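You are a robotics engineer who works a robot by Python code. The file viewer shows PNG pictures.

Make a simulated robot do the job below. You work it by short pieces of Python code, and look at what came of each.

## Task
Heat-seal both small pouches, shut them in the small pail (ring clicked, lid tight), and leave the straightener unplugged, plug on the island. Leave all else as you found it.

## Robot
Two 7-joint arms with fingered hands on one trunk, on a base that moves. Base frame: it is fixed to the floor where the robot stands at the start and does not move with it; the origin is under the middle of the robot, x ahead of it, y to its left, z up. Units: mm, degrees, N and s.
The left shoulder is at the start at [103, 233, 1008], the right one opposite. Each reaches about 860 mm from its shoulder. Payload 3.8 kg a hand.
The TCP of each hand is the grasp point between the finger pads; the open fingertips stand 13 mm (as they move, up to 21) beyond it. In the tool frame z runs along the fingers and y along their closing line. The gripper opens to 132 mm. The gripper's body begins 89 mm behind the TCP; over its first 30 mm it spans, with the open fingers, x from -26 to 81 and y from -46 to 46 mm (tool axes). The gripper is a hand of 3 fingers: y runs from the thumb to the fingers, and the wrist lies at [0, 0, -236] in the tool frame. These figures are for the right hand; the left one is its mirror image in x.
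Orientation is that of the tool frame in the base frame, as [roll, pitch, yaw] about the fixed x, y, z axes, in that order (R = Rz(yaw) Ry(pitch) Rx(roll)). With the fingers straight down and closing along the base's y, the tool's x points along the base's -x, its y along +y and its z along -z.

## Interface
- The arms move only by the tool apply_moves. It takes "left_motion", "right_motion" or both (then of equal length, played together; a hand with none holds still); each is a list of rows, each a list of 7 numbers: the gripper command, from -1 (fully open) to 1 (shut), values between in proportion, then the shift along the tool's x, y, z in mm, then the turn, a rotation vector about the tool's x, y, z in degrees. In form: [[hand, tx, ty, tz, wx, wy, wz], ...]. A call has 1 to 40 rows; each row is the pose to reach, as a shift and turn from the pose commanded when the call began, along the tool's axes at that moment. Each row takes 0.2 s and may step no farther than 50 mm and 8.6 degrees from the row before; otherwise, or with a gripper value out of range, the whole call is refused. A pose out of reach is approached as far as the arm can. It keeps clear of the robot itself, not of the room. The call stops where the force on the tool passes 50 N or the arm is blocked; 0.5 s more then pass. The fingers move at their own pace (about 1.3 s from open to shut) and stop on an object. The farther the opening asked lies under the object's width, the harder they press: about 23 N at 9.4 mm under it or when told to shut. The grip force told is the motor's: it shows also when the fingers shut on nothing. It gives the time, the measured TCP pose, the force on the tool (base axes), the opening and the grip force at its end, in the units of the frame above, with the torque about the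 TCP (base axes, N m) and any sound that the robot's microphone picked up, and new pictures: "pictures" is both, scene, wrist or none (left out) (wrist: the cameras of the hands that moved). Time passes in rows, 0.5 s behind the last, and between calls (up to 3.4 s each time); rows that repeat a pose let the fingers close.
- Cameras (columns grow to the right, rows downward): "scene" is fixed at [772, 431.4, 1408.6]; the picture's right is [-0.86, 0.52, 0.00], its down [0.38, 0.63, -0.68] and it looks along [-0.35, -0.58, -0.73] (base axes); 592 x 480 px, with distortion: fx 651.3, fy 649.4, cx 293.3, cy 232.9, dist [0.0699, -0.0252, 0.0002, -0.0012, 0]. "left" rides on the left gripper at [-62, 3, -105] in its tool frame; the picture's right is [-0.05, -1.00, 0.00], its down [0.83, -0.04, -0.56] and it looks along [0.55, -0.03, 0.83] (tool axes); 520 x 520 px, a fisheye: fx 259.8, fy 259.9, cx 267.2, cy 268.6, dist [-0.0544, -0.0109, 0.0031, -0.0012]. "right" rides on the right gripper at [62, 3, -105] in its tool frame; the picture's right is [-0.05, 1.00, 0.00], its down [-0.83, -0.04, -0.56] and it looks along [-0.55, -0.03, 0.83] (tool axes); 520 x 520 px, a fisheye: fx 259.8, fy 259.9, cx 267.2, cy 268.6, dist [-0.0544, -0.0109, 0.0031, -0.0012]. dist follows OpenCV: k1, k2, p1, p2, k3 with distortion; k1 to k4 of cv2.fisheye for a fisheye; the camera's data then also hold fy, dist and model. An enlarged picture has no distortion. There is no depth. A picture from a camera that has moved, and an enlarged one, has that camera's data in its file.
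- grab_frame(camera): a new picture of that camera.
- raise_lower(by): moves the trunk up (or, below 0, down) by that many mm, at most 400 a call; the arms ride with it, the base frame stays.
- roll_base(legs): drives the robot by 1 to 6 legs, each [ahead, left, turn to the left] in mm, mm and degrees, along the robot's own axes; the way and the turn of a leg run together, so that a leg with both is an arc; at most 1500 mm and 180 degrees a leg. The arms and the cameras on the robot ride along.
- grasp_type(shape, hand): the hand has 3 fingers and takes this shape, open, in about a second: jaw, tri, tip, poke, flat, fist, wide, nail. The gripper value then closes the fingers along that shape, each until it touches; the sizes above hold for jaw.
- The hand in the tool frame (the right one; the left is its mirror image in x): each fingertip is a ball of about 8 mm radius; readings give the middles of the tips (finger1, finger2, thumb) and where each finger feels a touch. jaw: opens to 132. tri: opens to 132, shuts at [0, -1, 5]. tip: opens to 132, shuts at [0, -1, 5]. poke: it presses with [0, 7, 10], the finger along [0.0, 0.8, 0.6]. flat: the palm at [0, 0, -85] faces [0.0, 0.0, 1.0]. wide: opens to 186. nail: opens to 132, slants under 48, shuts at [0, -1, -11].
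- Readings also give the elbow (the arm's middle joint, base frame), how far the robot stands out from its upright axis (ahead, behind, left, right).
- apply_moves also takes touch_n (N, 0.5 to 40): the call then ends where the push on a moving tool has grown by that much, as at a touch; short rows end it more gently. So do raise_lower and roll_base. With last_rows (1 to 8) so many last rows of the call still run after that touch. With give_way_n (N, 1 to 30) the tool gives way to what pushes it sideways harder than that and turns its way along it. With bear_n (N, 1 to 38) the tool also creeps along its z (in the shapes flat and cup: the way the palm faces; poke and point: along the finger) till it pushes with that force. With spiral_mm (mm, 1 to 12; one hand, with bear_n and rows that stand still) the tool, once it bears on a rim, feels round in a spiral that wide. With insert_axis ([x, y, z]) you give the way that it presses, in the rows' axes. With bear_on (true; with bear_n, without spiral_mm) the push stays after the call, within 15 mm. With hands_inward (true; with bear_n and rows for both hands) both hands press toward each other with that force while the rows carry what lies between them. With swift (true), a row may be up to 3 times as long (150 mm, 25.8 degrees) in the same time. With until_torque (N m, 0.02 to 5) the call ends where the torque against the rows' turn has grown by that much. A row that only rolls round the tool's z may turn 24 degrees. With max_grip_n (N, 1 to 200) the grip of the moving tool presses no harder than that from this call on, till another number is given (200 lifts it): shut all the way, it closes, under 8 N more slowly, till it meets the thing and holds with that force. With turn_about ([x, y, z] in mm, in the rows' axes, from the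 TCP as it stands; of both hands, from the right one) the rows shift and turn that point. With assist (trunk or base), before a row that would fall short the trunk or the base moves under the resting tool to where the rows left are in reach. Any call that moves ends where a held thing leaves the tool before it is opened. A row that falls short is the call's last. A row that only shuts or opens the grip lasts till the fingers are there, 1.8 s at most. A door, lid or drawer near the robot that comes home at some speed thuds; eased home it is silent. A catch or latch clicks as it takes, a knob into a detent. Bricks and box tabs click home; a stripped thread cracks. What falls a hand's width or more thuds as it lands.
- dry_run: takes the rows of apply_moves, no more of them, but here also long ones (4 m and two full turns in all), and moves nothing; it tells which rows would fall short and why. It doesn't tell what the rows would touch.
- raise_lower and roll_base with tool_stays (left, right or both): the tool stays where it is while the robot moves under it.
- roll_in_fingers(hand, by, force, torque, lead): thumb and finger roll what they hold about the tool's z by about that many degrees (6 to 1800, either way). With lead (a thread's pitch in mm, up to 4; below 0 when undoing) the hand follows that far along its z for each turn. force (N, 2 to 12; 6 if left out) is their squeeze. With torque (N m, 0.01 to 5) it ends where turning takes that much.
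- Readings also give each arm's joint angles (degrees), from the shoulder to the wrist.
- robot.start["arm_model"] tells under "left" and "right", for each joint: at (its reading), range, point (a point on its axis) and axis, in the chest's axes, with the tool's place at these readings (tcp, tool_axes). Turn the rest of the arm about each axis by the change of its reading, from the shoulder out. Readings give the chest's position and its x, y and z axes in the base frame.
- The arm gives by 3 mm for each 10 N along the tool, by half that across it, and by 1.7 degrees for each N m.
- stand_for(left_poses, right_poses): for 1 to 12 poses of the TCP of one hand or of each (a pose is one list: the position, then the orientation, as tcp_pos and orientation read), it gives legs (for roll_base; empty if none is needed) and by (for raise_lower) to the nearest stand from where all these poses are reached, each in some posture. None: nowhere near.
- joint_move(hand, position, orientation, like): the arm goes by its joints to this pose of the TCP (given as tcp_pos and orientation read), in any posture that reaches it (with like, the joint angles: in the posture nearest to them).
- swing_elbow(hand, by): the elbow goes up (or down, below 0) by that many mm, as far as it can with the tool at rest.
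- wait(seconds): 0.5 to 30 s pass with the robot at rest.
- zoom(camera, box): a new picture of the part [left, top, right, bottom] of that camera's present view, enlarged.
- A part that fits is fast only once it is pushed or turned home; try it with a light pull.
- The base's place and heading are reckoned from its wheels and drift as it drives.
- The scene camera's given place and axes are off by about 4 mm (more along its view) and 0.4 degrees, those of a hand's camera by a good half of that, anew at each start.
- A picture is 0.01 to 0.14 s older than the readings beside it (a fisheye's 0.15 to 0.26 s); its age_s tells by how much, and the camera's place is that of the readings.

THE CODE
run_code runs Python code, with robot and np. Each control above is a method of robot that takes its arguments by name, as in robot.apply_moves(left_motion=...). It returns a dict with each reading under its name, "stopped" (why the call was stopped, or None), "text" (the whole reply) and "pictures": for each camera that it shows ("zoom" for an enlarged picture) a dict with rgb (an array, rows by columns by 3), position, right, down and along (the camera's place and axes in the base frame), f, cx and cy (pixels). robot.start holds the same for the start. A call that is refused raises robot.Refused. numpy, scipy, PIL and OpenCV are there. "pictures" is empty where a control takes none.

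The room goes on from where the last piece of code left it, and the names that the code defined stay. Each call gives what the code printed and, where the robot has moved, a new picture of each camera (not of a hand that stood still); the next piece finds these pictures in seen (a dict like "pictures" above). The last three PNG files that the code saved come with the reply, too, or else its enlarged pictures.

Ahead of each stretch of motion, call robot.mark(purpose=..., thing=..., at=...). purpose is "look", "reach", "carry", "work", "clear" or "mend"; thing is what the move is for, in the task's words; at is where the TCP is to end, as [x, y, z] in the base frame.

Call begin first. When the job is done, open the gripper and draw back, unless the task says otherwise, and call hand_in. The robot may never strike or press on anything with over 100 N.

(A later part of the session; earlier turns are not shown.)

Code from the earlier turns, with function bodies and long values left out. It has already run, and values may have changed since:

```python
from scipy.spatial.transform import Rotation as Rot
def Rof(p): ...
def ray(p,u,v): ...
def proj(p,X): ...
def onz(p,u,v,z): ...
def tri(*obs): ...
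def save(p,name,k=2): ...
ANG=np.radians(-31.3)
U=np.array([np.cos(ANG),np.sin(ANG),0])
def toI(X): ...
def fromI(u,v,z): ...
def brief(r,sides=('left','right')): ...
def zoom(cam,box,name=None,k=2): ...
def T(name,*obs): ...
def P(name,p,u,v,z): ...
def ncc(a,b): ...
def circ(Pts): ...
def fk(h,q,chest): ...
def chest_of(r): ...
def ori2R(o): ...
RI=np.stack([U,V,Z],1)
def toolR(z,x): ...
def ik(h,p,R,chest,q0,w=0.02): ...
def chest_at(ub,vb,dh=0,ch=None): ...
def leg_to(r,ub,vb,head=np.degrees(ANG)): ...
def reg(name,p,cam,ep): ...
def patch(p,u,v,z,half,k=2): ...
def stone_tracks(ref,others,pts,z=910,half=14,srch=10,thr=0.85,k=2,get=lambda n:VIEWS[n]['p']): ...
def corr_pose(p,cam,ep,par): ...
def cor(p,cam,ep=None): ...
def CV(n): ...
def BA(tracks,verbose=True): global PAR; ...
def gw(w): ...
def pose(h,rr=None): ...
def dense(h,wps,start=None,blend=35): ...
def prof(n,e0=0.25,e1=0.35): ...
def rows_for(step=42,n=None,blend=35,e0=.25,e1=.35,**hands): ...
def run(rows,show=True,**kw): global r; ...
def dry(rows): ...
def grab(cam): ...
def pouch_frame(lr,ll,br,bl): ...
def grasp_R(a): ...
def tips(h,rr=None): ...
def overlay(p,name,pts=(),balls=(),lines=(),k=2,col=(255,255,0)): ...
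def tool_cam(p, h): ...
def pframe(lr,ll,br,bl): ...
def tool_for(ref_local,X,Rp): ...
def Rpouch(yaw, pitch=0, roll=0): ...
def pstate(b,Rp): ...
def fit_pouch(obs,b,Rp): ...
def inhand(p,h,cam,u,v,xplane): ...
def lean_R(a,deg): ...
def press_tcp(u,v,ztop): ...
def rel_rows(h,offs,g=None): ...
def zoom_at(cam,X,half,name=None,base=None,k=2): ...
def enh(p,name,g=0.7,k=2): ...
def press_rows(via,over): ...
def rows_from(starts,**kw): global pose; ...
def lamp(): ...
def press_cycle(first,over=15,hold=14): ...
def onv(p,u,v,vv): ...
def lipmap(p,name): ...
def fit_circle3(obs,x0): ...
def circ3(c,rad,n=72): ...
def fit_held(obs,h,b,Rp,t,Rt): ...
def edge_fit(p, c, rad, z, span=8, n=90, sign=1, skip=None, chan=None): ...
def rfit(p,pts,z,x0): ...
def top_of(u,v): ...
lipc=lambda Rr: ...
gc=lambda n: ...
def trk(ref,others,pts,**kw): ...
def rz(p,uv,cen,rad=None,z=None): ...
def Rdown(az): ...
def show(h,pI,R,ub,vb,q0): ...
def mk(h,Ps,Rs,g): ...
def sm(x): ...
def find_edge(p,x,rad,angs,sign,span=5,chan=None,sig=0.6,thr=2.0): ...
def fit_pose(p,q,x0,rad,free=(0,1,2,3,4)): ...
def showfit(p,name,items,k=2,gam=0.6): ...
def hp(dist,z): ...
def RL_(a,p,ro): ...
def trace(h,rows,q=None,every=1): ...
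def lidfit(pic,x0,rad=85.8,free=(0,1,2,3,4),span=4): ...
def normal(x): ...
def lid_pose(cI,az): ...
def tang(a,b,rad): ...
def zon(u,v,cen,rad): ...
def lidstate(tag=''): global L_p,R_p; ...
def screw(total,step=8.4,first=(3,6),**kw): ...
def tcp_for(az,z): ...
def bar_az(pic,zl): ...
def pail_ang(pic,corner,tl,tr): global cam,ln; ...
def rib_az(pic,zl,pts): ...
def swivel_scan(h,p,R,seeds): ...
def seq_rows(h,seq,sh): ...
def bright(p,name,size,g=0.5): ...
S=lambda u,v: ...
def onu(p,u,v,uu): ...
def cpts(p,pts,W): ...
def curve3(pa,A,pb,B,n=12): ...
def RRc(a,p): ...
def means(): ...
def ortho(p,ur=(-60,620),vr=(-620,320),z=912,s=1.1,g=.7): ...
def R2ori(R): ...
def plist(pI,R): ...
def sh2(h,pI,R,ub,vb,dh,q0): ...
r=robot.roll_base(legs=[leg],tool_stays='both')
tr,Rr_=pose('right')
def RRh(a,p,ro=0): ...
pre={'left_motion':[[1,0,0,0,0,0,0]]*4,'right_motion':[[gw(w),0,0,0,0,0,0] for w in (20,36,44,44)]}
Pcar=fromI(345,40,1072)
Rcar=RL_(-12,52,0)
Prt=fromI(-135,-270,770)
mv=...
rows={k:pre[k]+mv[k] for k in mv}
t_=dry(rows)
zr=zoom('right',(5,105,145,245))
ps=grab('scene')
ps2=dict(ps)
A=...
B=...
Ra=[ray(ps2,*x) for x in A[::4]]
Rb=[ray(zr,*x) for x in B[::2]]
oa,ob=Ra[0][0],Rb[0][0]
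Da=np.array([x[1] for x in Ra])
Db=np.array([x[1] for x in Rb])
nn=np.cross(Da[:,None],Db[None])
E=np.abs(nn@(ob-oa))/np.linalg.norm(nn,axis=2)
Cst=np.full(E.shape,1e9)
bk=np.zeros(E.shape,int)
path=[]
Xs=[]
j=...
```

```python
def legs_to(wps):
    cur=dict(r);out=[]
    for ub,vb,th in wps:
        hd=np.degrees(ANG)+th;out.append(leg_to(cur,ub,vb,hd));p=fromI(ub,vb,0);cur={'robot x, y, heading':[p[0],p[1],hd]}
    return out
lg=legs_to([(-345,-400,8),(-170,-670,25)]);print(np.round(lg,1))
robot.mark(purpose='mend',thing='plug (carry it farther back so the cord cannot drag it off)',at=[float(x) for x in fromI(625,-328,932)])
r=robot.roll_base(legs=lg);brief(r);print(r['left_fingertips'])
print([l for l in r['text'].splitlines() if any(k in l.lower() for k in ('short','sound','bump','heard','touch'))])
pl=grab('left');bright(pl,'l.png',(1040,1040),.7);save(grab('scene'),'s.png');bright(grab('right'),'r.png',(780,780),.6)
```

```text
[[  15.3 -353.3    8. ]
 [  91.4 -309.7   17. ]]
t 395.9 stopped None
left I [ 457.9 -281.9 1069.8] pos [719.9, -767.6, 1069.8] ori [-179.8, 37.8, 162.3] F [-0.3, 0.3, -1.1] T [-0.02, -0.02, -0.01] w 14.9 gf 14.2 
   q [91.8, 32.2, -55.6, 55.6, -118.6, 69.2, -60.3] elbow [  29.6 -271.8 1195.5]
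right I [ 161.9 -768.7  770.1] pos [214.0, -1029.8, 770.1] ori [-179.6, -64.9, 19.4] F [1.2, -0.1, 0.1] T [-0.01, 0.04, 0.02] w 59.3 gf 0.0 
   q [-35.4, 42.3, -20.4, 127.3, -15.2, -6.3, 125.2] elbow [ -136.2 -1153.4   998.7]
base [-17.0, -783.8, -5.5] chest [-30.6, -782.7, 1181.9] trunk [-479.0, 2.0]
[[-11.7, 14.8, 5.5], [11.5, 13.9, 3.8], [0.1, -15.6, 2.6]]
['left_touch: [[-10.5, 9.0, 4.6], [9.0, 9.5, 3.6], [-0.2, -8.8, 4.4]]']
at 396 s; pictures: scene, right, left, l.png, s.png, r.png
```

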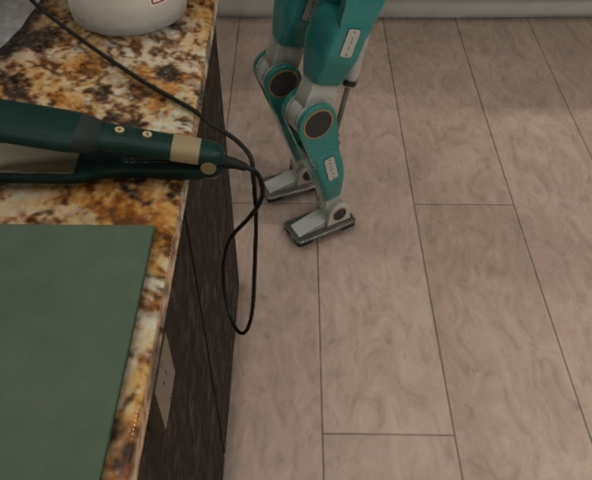

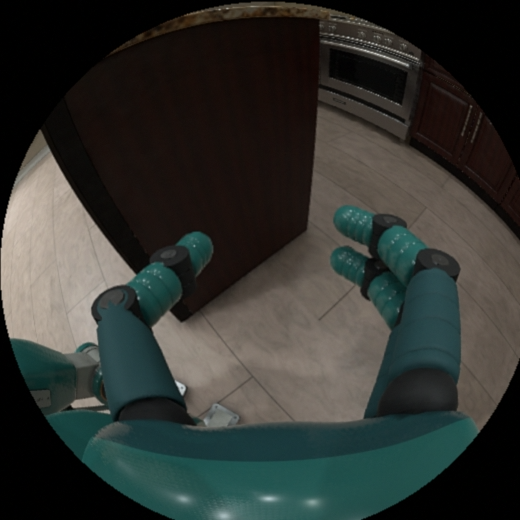

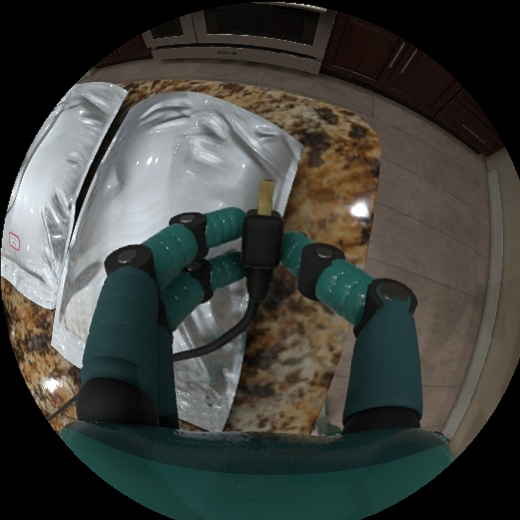

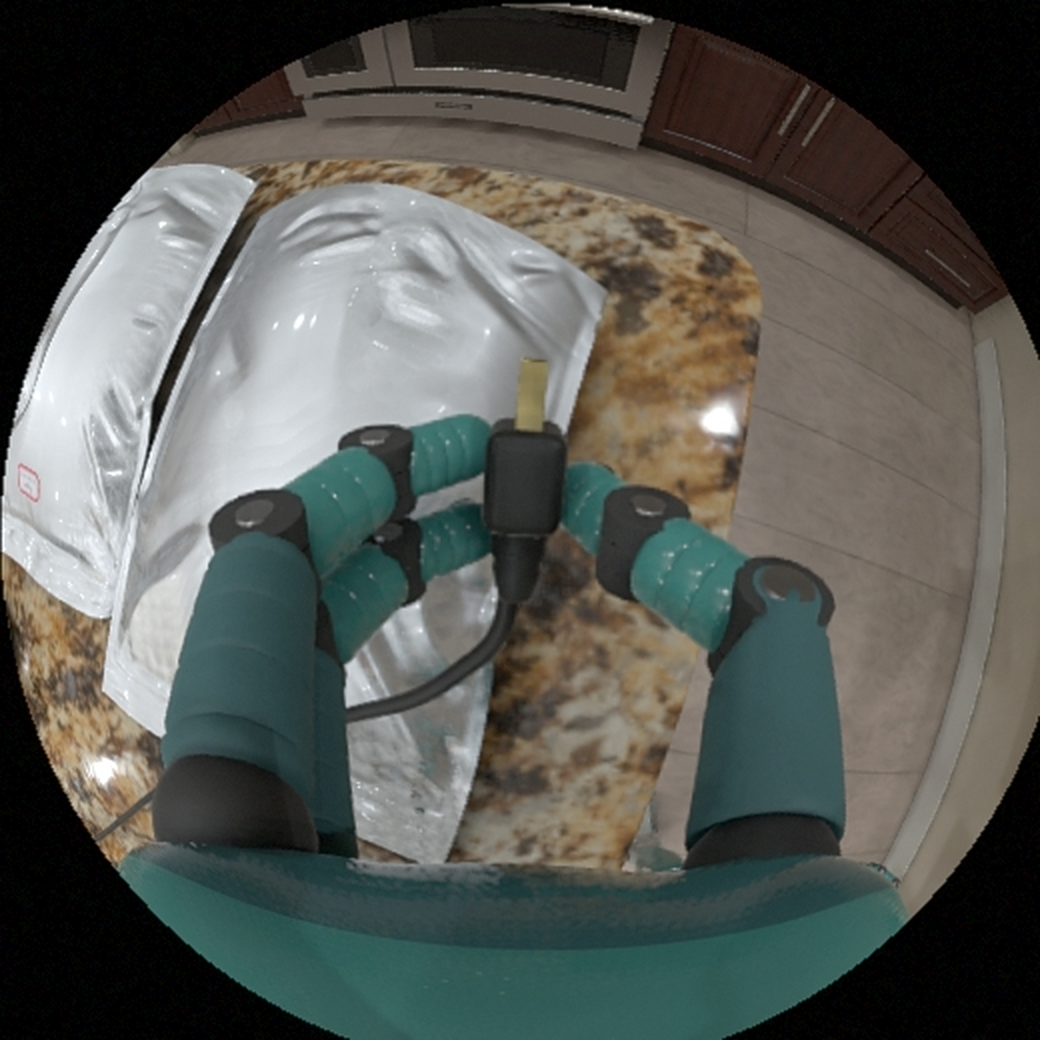

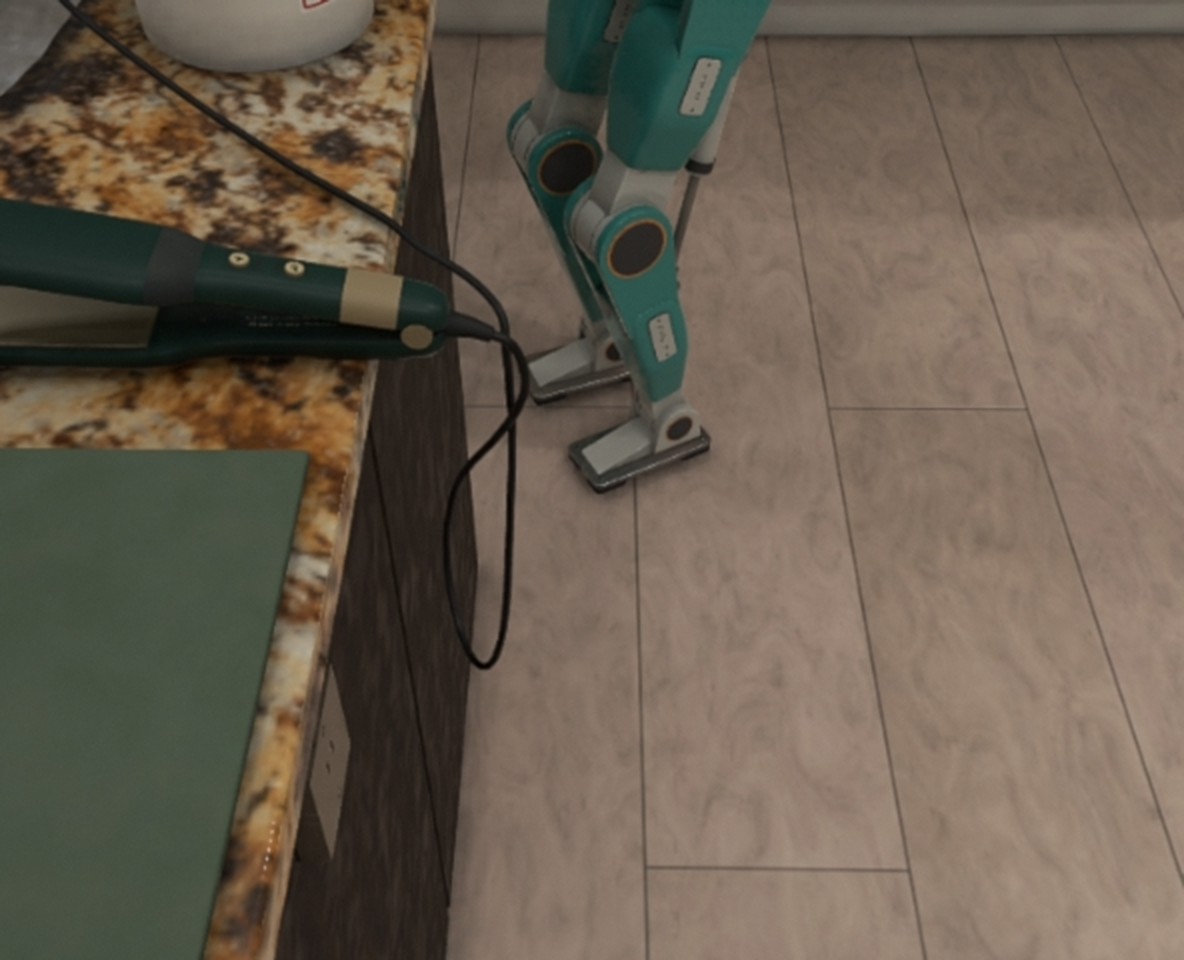

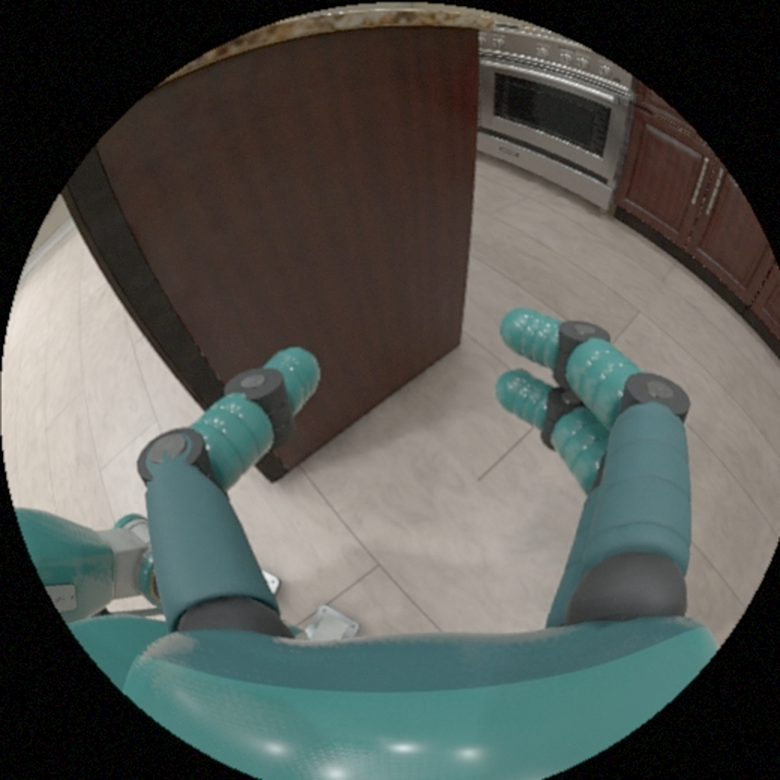

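```python
ortho(cor(pl,'l'),ur=(200,800),vr=(-480,120),z=911.5,s=1.7).save('o1.png')
print(r['left_width'])
```

```text
14.9
at 396 s; pictures: o1.png
```

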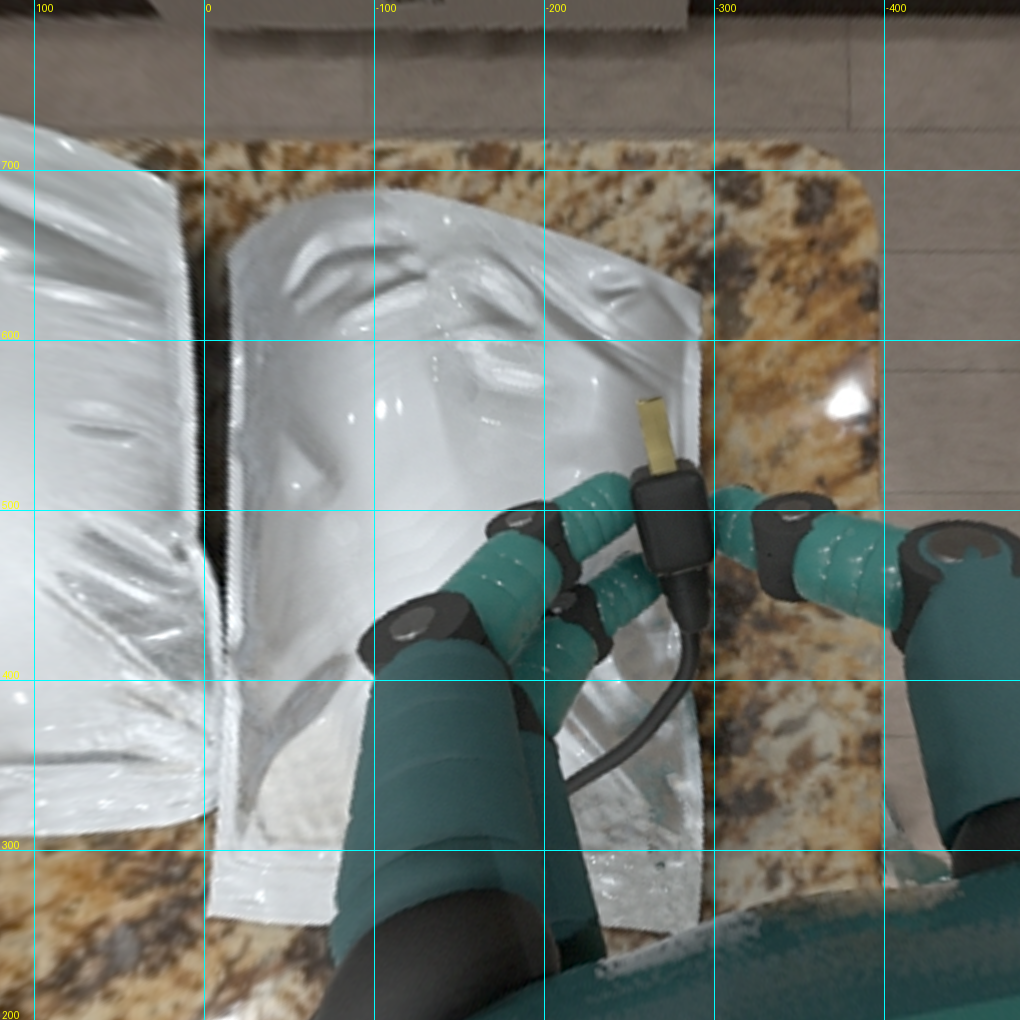

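```python
lg=legs_to([(135,-750,30)]);print(np.round(lg,1))
q0=np.array(r['left_joint angles'])
sh2('left',(688,-350,950),RL_(24,70,0),135,-750,30,q0);sh2('left',(652,-332,930),RL_(32,82,0),135,-750,30,q0)
r=robot.roll_base(legs=lg);brief(r);print(r['left_fingertips'])
print([l for l in r['text'].splitlines() if any(k in l.lower() for k in ('short','sound','bump','heard','touch'))])
pl=grab('left');bright(pl,'l.png',(1040,1040),.7);save(grab('scene'),'s.png');ortho(cor(pl,'l'),ur=(350,850),vr=(-520,80),z=911.5,s=1.5).save('o1.png')
```

```text
[[ 230.3 -202.8    4.2]]
left [ 688 -350  950] base 135 -750 30 q [  88.   22.  -59.   45. -116.   77.  -57.] err 0.0 0.0 elbow [ 316. -369. 1160.]
left [ 652 -332  930] base 135 -750 30 q [  89.   18.  -56.   30. -112.   85.  -60.] err 0.0 0.0 elbow [ 328. -390. 1164.]
t 398.6 stopped None
left I [ 728.5 -313.  1070. ] pos [934.9, -934.8, 1070.0] ori [-179.9, 37.7, 166.6] F [-0.4, 0.7, -1.2] T [0.04, -0.02, 0.04] w 14.9 gf 14.0 
   q [91.8, 32.2, -55.6, 55.6, -118.6, 69.2, -60.3] elbow [ 298. -331. 1196.]
right I [ 469.5 -820.7  770.2] pos [449.9, -1234.0, 770.2] ori [-179.6, -64.8, 23.6] F [-0.5, -0.6, -1.3] T [-0.03, -0.01, -0.04] w 59.3 gf 0.1 
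   q [-35.4, 42.3, -20.4, 127.3, -15.2, -6.3, 125.2] elbow [  201.9 -1224.6   999.4]
base [205.6, -1004.0, -1.4] chest [188.7, -1004.8, 1181.6] trunk [-479.0, 2.0]
[[-11.7, 14.8, 5.5], [11.5, 13.9, 3.8], [0.1, -15.6, 2.6]]
['left_touch: [[-10.5, 9.3, 4.4], [8.6, 8.8, 3.9], [0.0, -8.2, 2.9]]']
at 399 s; pictures: scene, right, left, l.png, s.png, o1.png
```

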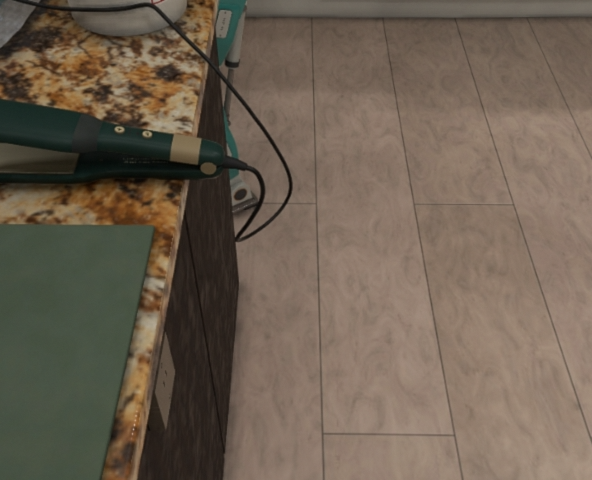

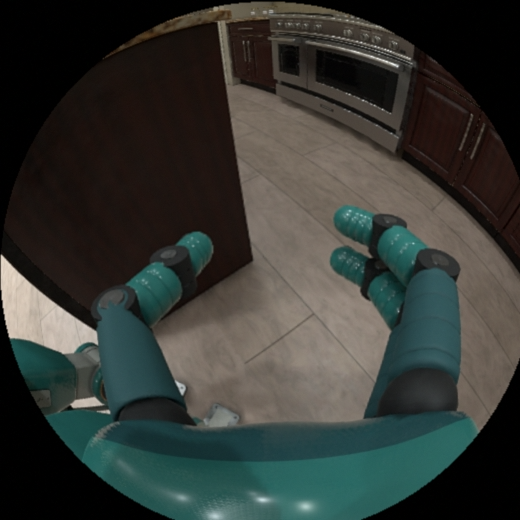

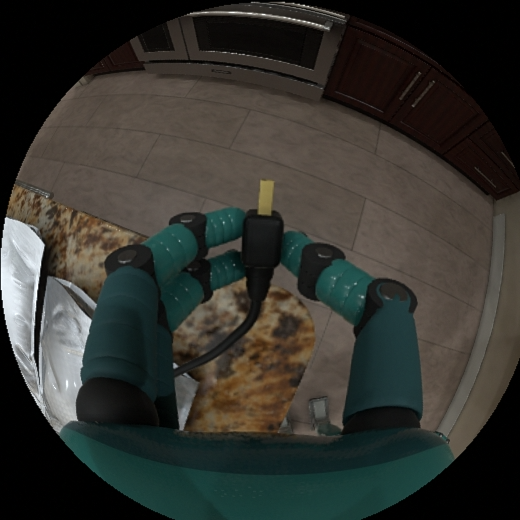

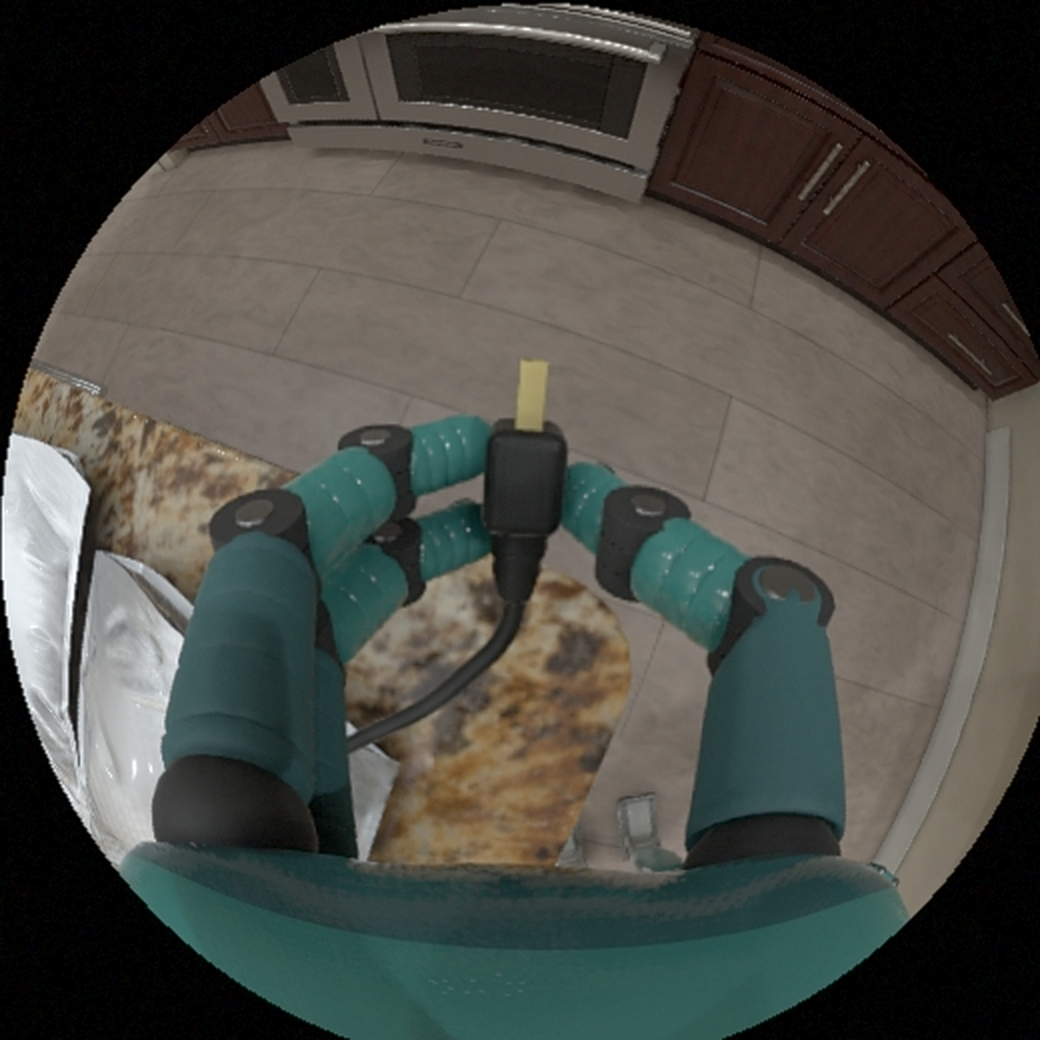

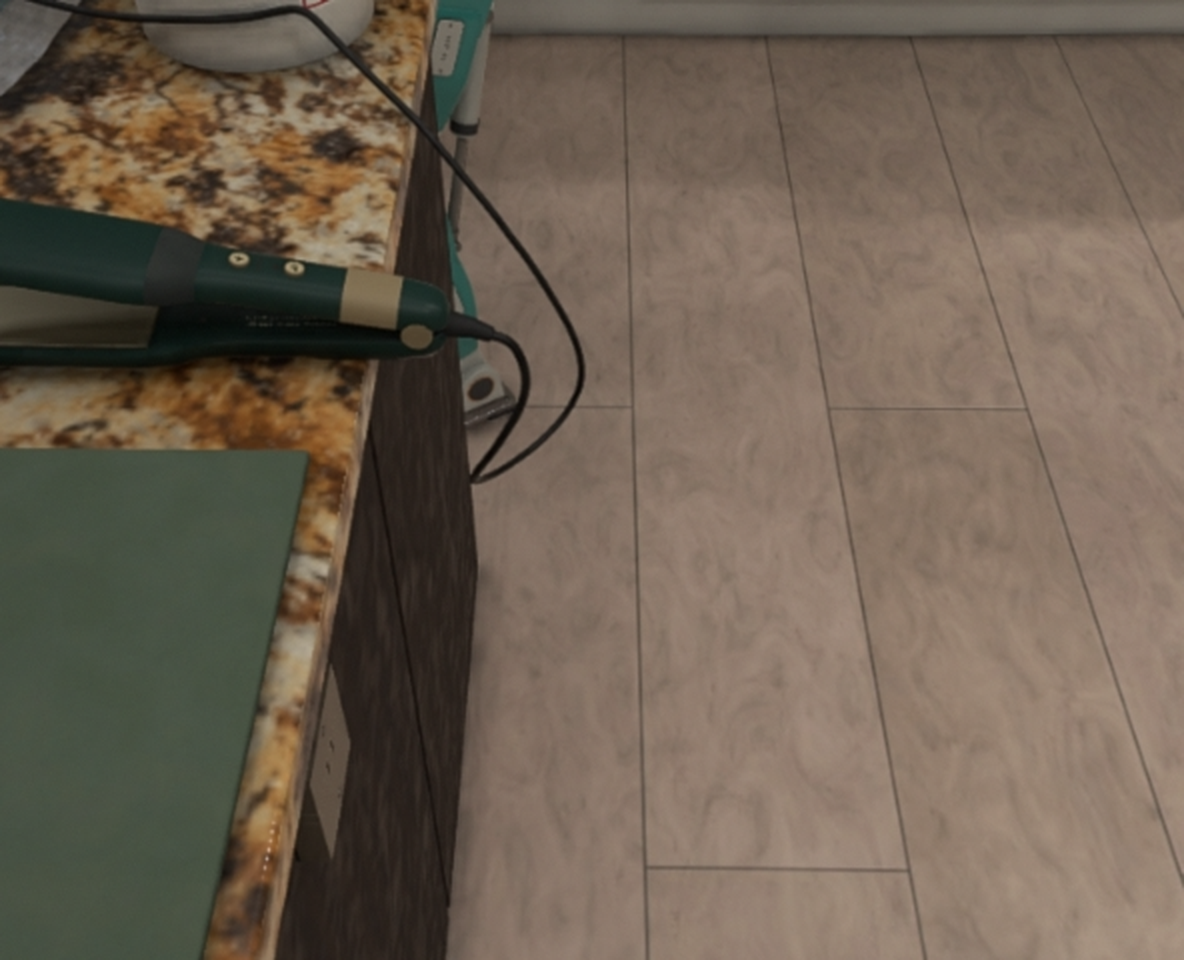

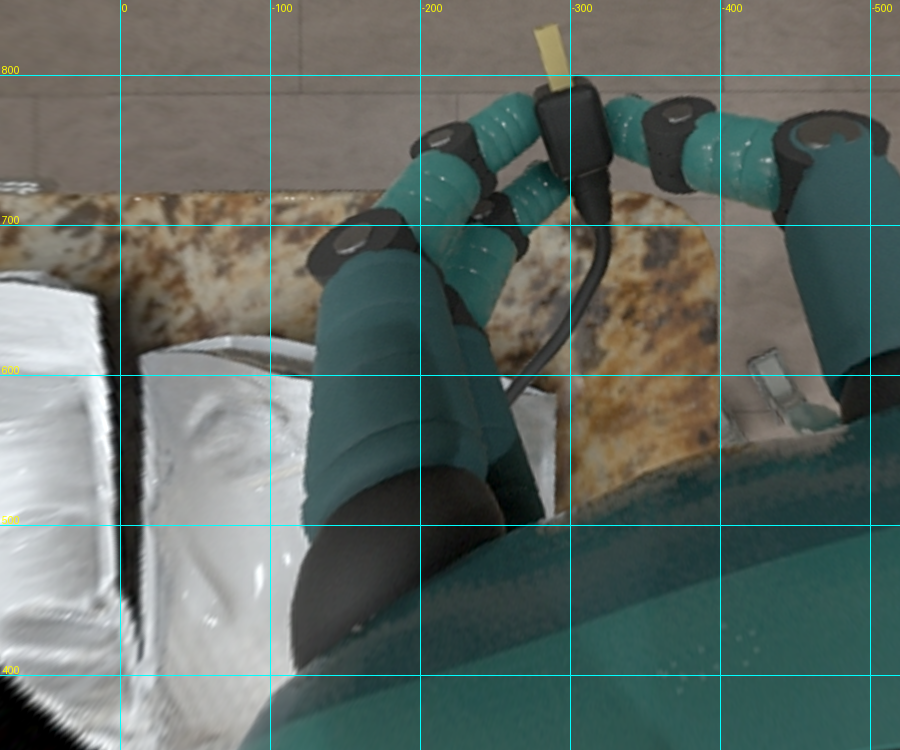

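```python
print(toI(pose('left')[0]),np.round(RI.T@pose('left')[1][:,2],2))
rows=rows_for(step=26,blend=25,left=[(fromI(706,-340,1005),RL_(21,62,0),1),(fromI(684,-352,946),RL_(25,74,0),1)])
t_=dry(rows)
if 'every row' in t_:
    robot.mark(purpose='carry',thing='plug',at=[float(x) for x in fromI(655,-338,929)])
    run(rows)
    pl=grab('left');bright(pl,'l.png',(1040,1040),.7);zE=zoom('scene',(20,0,330,250),'zE.png')
```

```text
[ 728.5 -313.  1070. ] [ 0.6  0.2 -0.8]
7 rows: every row is in reach
left fingertips at the last pose, as now bent (base frame): [[891.0, -930.0, 945.0], [868.0, -929.0, 939.0], [876.0, -959.0, 943.0]]
t 400.9 stopped None
left I [ 683.5 -350.9  946.6] pos [876.8, -943.8, 946.6] ori [-179.8, 15.9, 173.7] F [-1.3, 0.4, -0.5] T [-0.04, 0.02, -0.02] w 14.9 gf 14.7 
   q [89.2, 22.0, -59.4, 42.1, -112.2, 79.6, -58.3] elbow [ 326.8 -373.3 1162.8]
base [205.8, -1004.1, -1.4] chest [188.4, -1004.6, 1181.6] trunk [-479.0, 2.0]
  > left_touch: [[-11.1, 9.1, 5.7], [9.0, 8.3, 3.4], [-0.2, -9.0, 2.2]]
at 401 s; pictures: scene, left, l.png, zE.png
```

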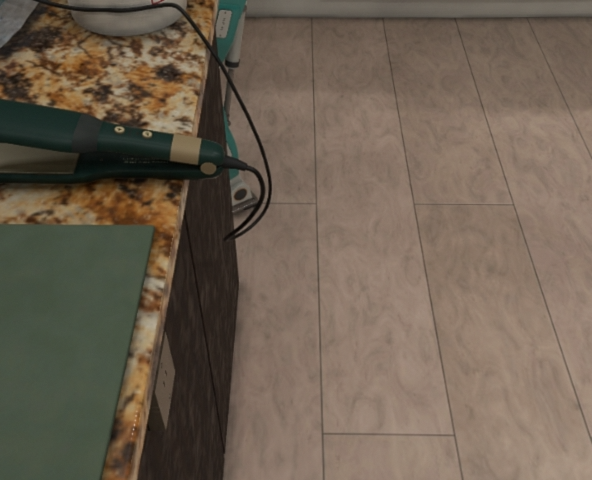

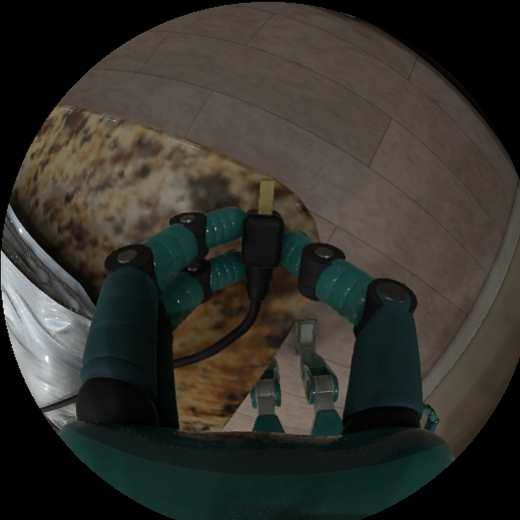

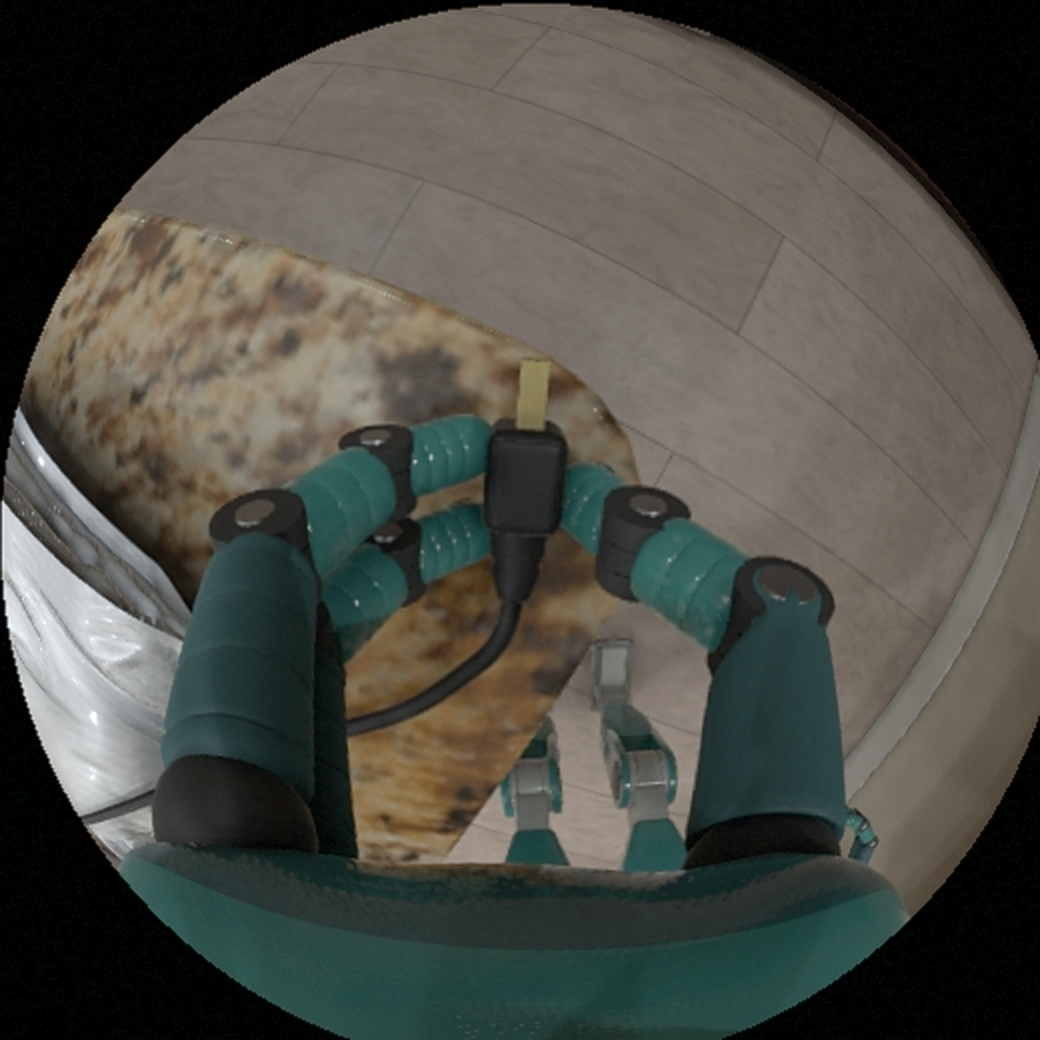

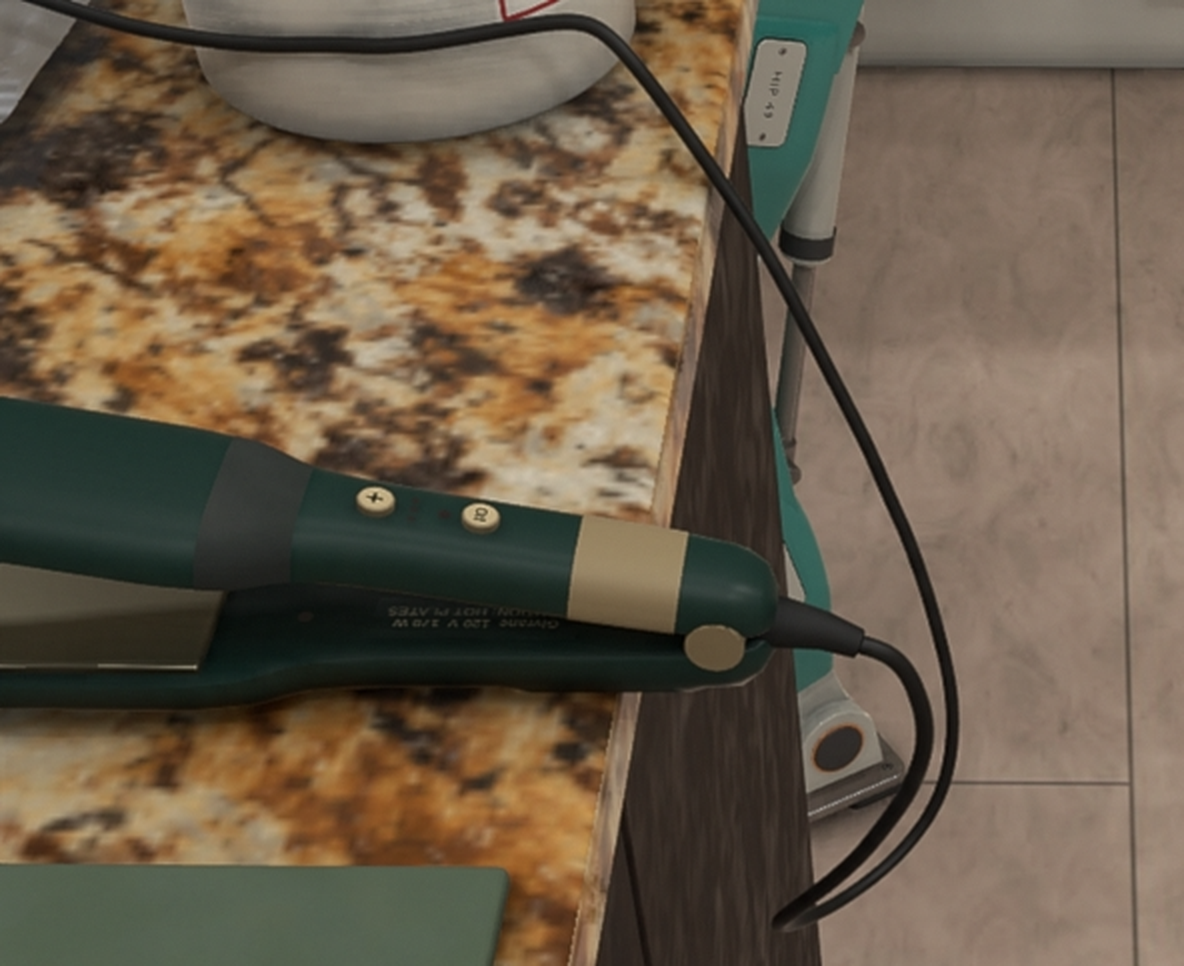

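```python
tl,Rl_=pose('left');Pf=fromI(648,-336,934);Rf=RL_(29,80,0)
rows=rows_for(step=9,blend=5,left=[(Pf,Rf,1)])
rows['left_motion']+= [rows['left_motion'][-1]]*16
t_=dry(rows)
if 'every row' in t_:
    run(rows);print([round(float(x),2) for x in RI.T@np.array(r['left_mean force'])],[round(float(x),2) for x in RI.T@np.array(r['right_mean force'])])
    pl=grab('left');bright(pl,'l.png',(1040,1040),.7);zF=zoom('scene',(20,0,330,250),'zF.png')
```

```text
22 rows: every row is in reach
left fingertips at the last pose, as now bent (base frame): [[868.0, -898.0, 931.0], [844.0, -898.0, 928.0], [855.0, -927.0, 930.0]]
t 405.4 stopped None
left I [ 648.7 -336.   933.2] pos [854.8, -913.0, 933.2] ori [180.0, 10.2, 177.6] F [0.6, 0.1, -0.4] T [0.01, 0.03, 0.0] w 14.9 gf 13.4 
   q [87.1, 25.4, -59.2, 45.5, -109.9, 84.7, -55.4] elbow [ 314.1 -357.  1157.8]
base [205.8, -1004.1, -1.4] chest [188.4, -1004.6, 1181.6] trunk [-479.0, 2.0]
  > left_mean force: [0.03, 0.27, -0.36]
  > left_touch: [[-11.1, 9.4, 5.1], [9.7, 9.2, 3.9], [0.2, -8.5, 2.8]]
  > right_mean force: [0.13, -0.02, -0.04]
[-0.11, 0.25, -0.36] [0.12, 0.05, -0.04]
at 405 s; pictures: scene, left, l.png, zF.png
```

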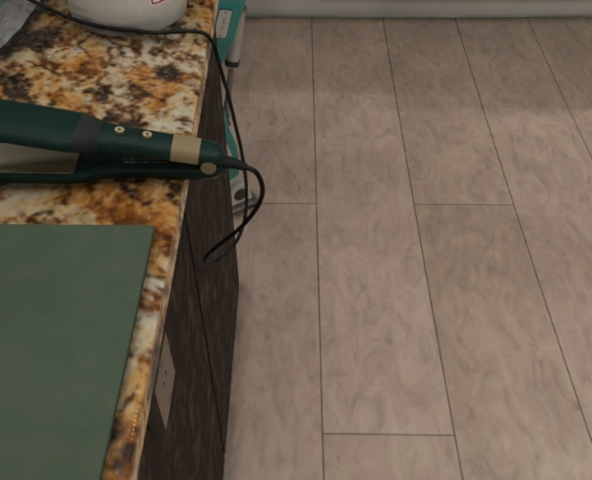

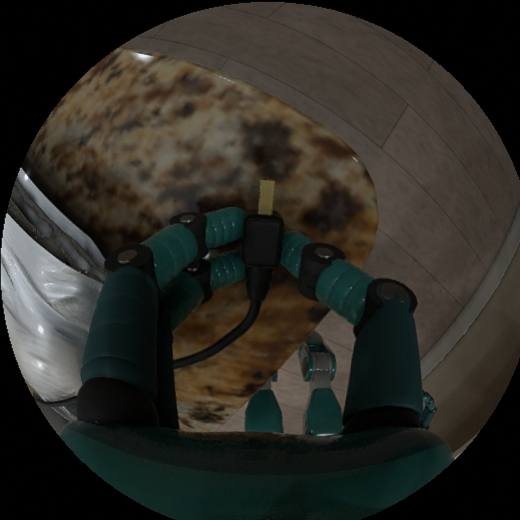

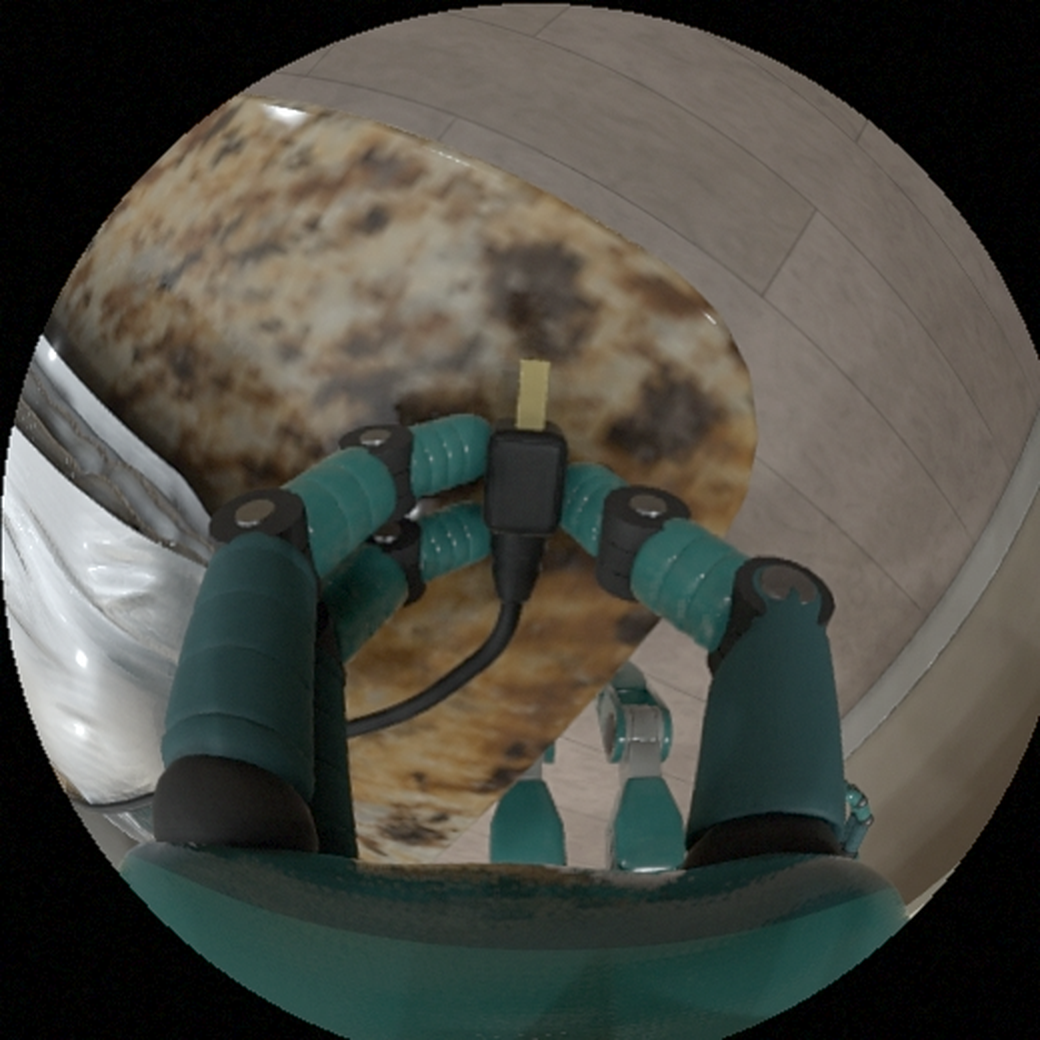

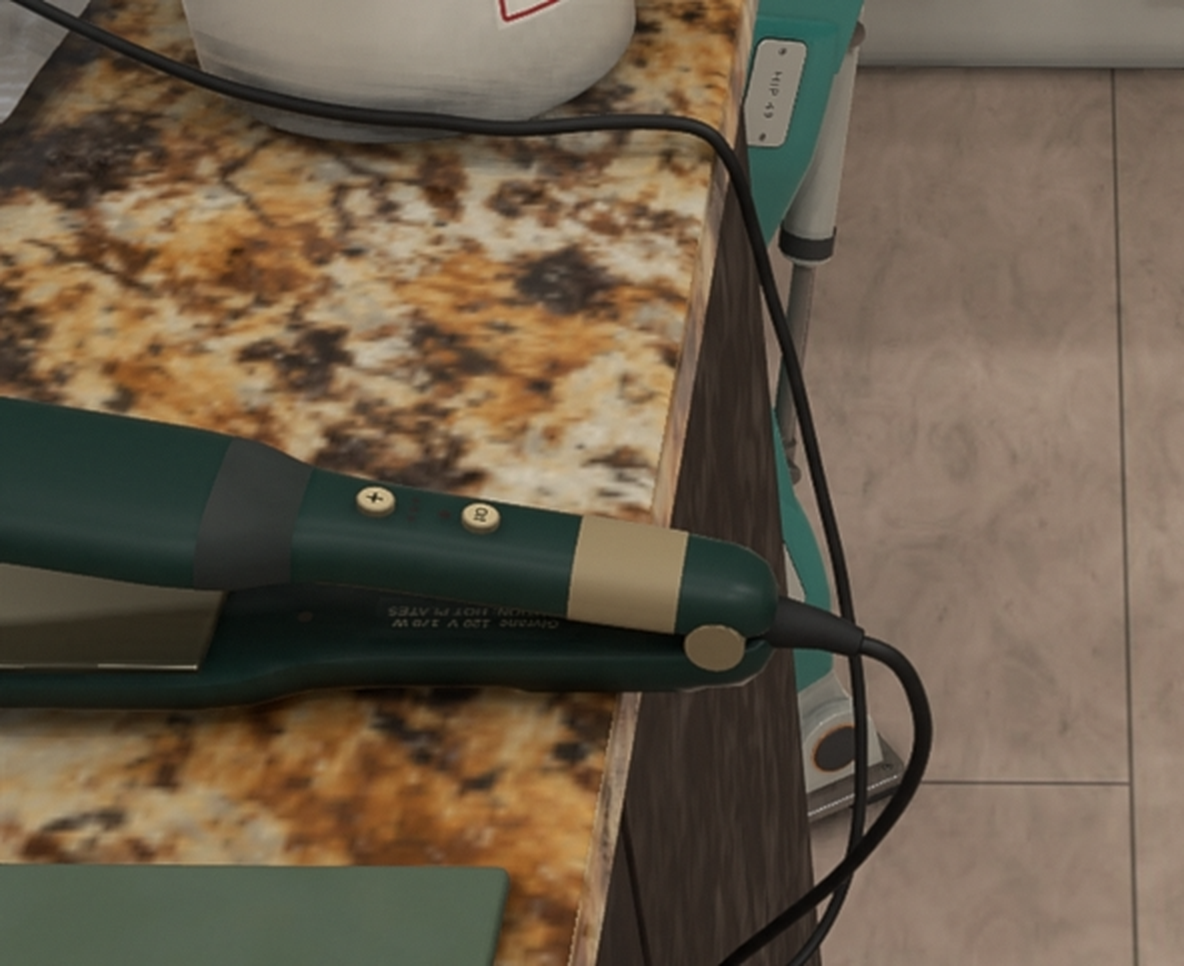

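```python
Pf=fromI(634,-337,930.5);Rf=RL_(28,80,0)@Rot.from_euler('x',-10,degrees=True).as_matrix()
rows=rows_for(n=5,blend=3,left=[(Pf,Rf,1)])
rows['left_motion']+= [rows['left_motion'][-1]]*25
t_=dry(rows)
if 'every row' in t_:
    run(rows);print([round(float(x),2) for x in RI.T@np.array(r['left_mean force'])],[round(float(x),2) for x in RI.T@np.array(r['right_mean force'])])
    pl=grab('left');bright(pl,'l.png',(1040,1040),.7);zG=zoom('scene',(20,0,330,250),'zG.png')
```

```text
30 rows: every row is in reach
left fingertips at the last pose, as now bent (base frame): [[854.0, -891.0, 931.0], [831.0, -891.0, 927.0], [842.0, -920.0, 924.0]]
t 411.5 stopped None
left I [ 634.1 -338.   931.8] pos [841.3, -907.1, 931.8] ori [170.1, 9.9, 177.1] F [0.4, 0.5, -0.4] T [-0.02, -0.01, -0.01] w 14.9 gf 14.2 
   q [88.7, 23.6, -64.4, 47.4, -114.1, 89.5, -50.4] elbow [ 318.7 -365.3 1163.2]
base [205.8, -1004.1, -1.4] chest [188.4, -1004.6, 1181.6] trunk [-479.0, 2.0]
  > left_mean force: [-0.18, 0.2, -0.28]
  > left_touch: [[-11.1, 7.8, 5.3], [8.1, 9.5, 3.7], [0.4, -7.8, 3.0]]
  > right_mean force: [0.06, -0.1, -0.06]
[-0.26, 0.08, -0.28] [0.1, -0.05, -0.06]
at 412 s; pictures: scene, left, l.png, zG.png
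```

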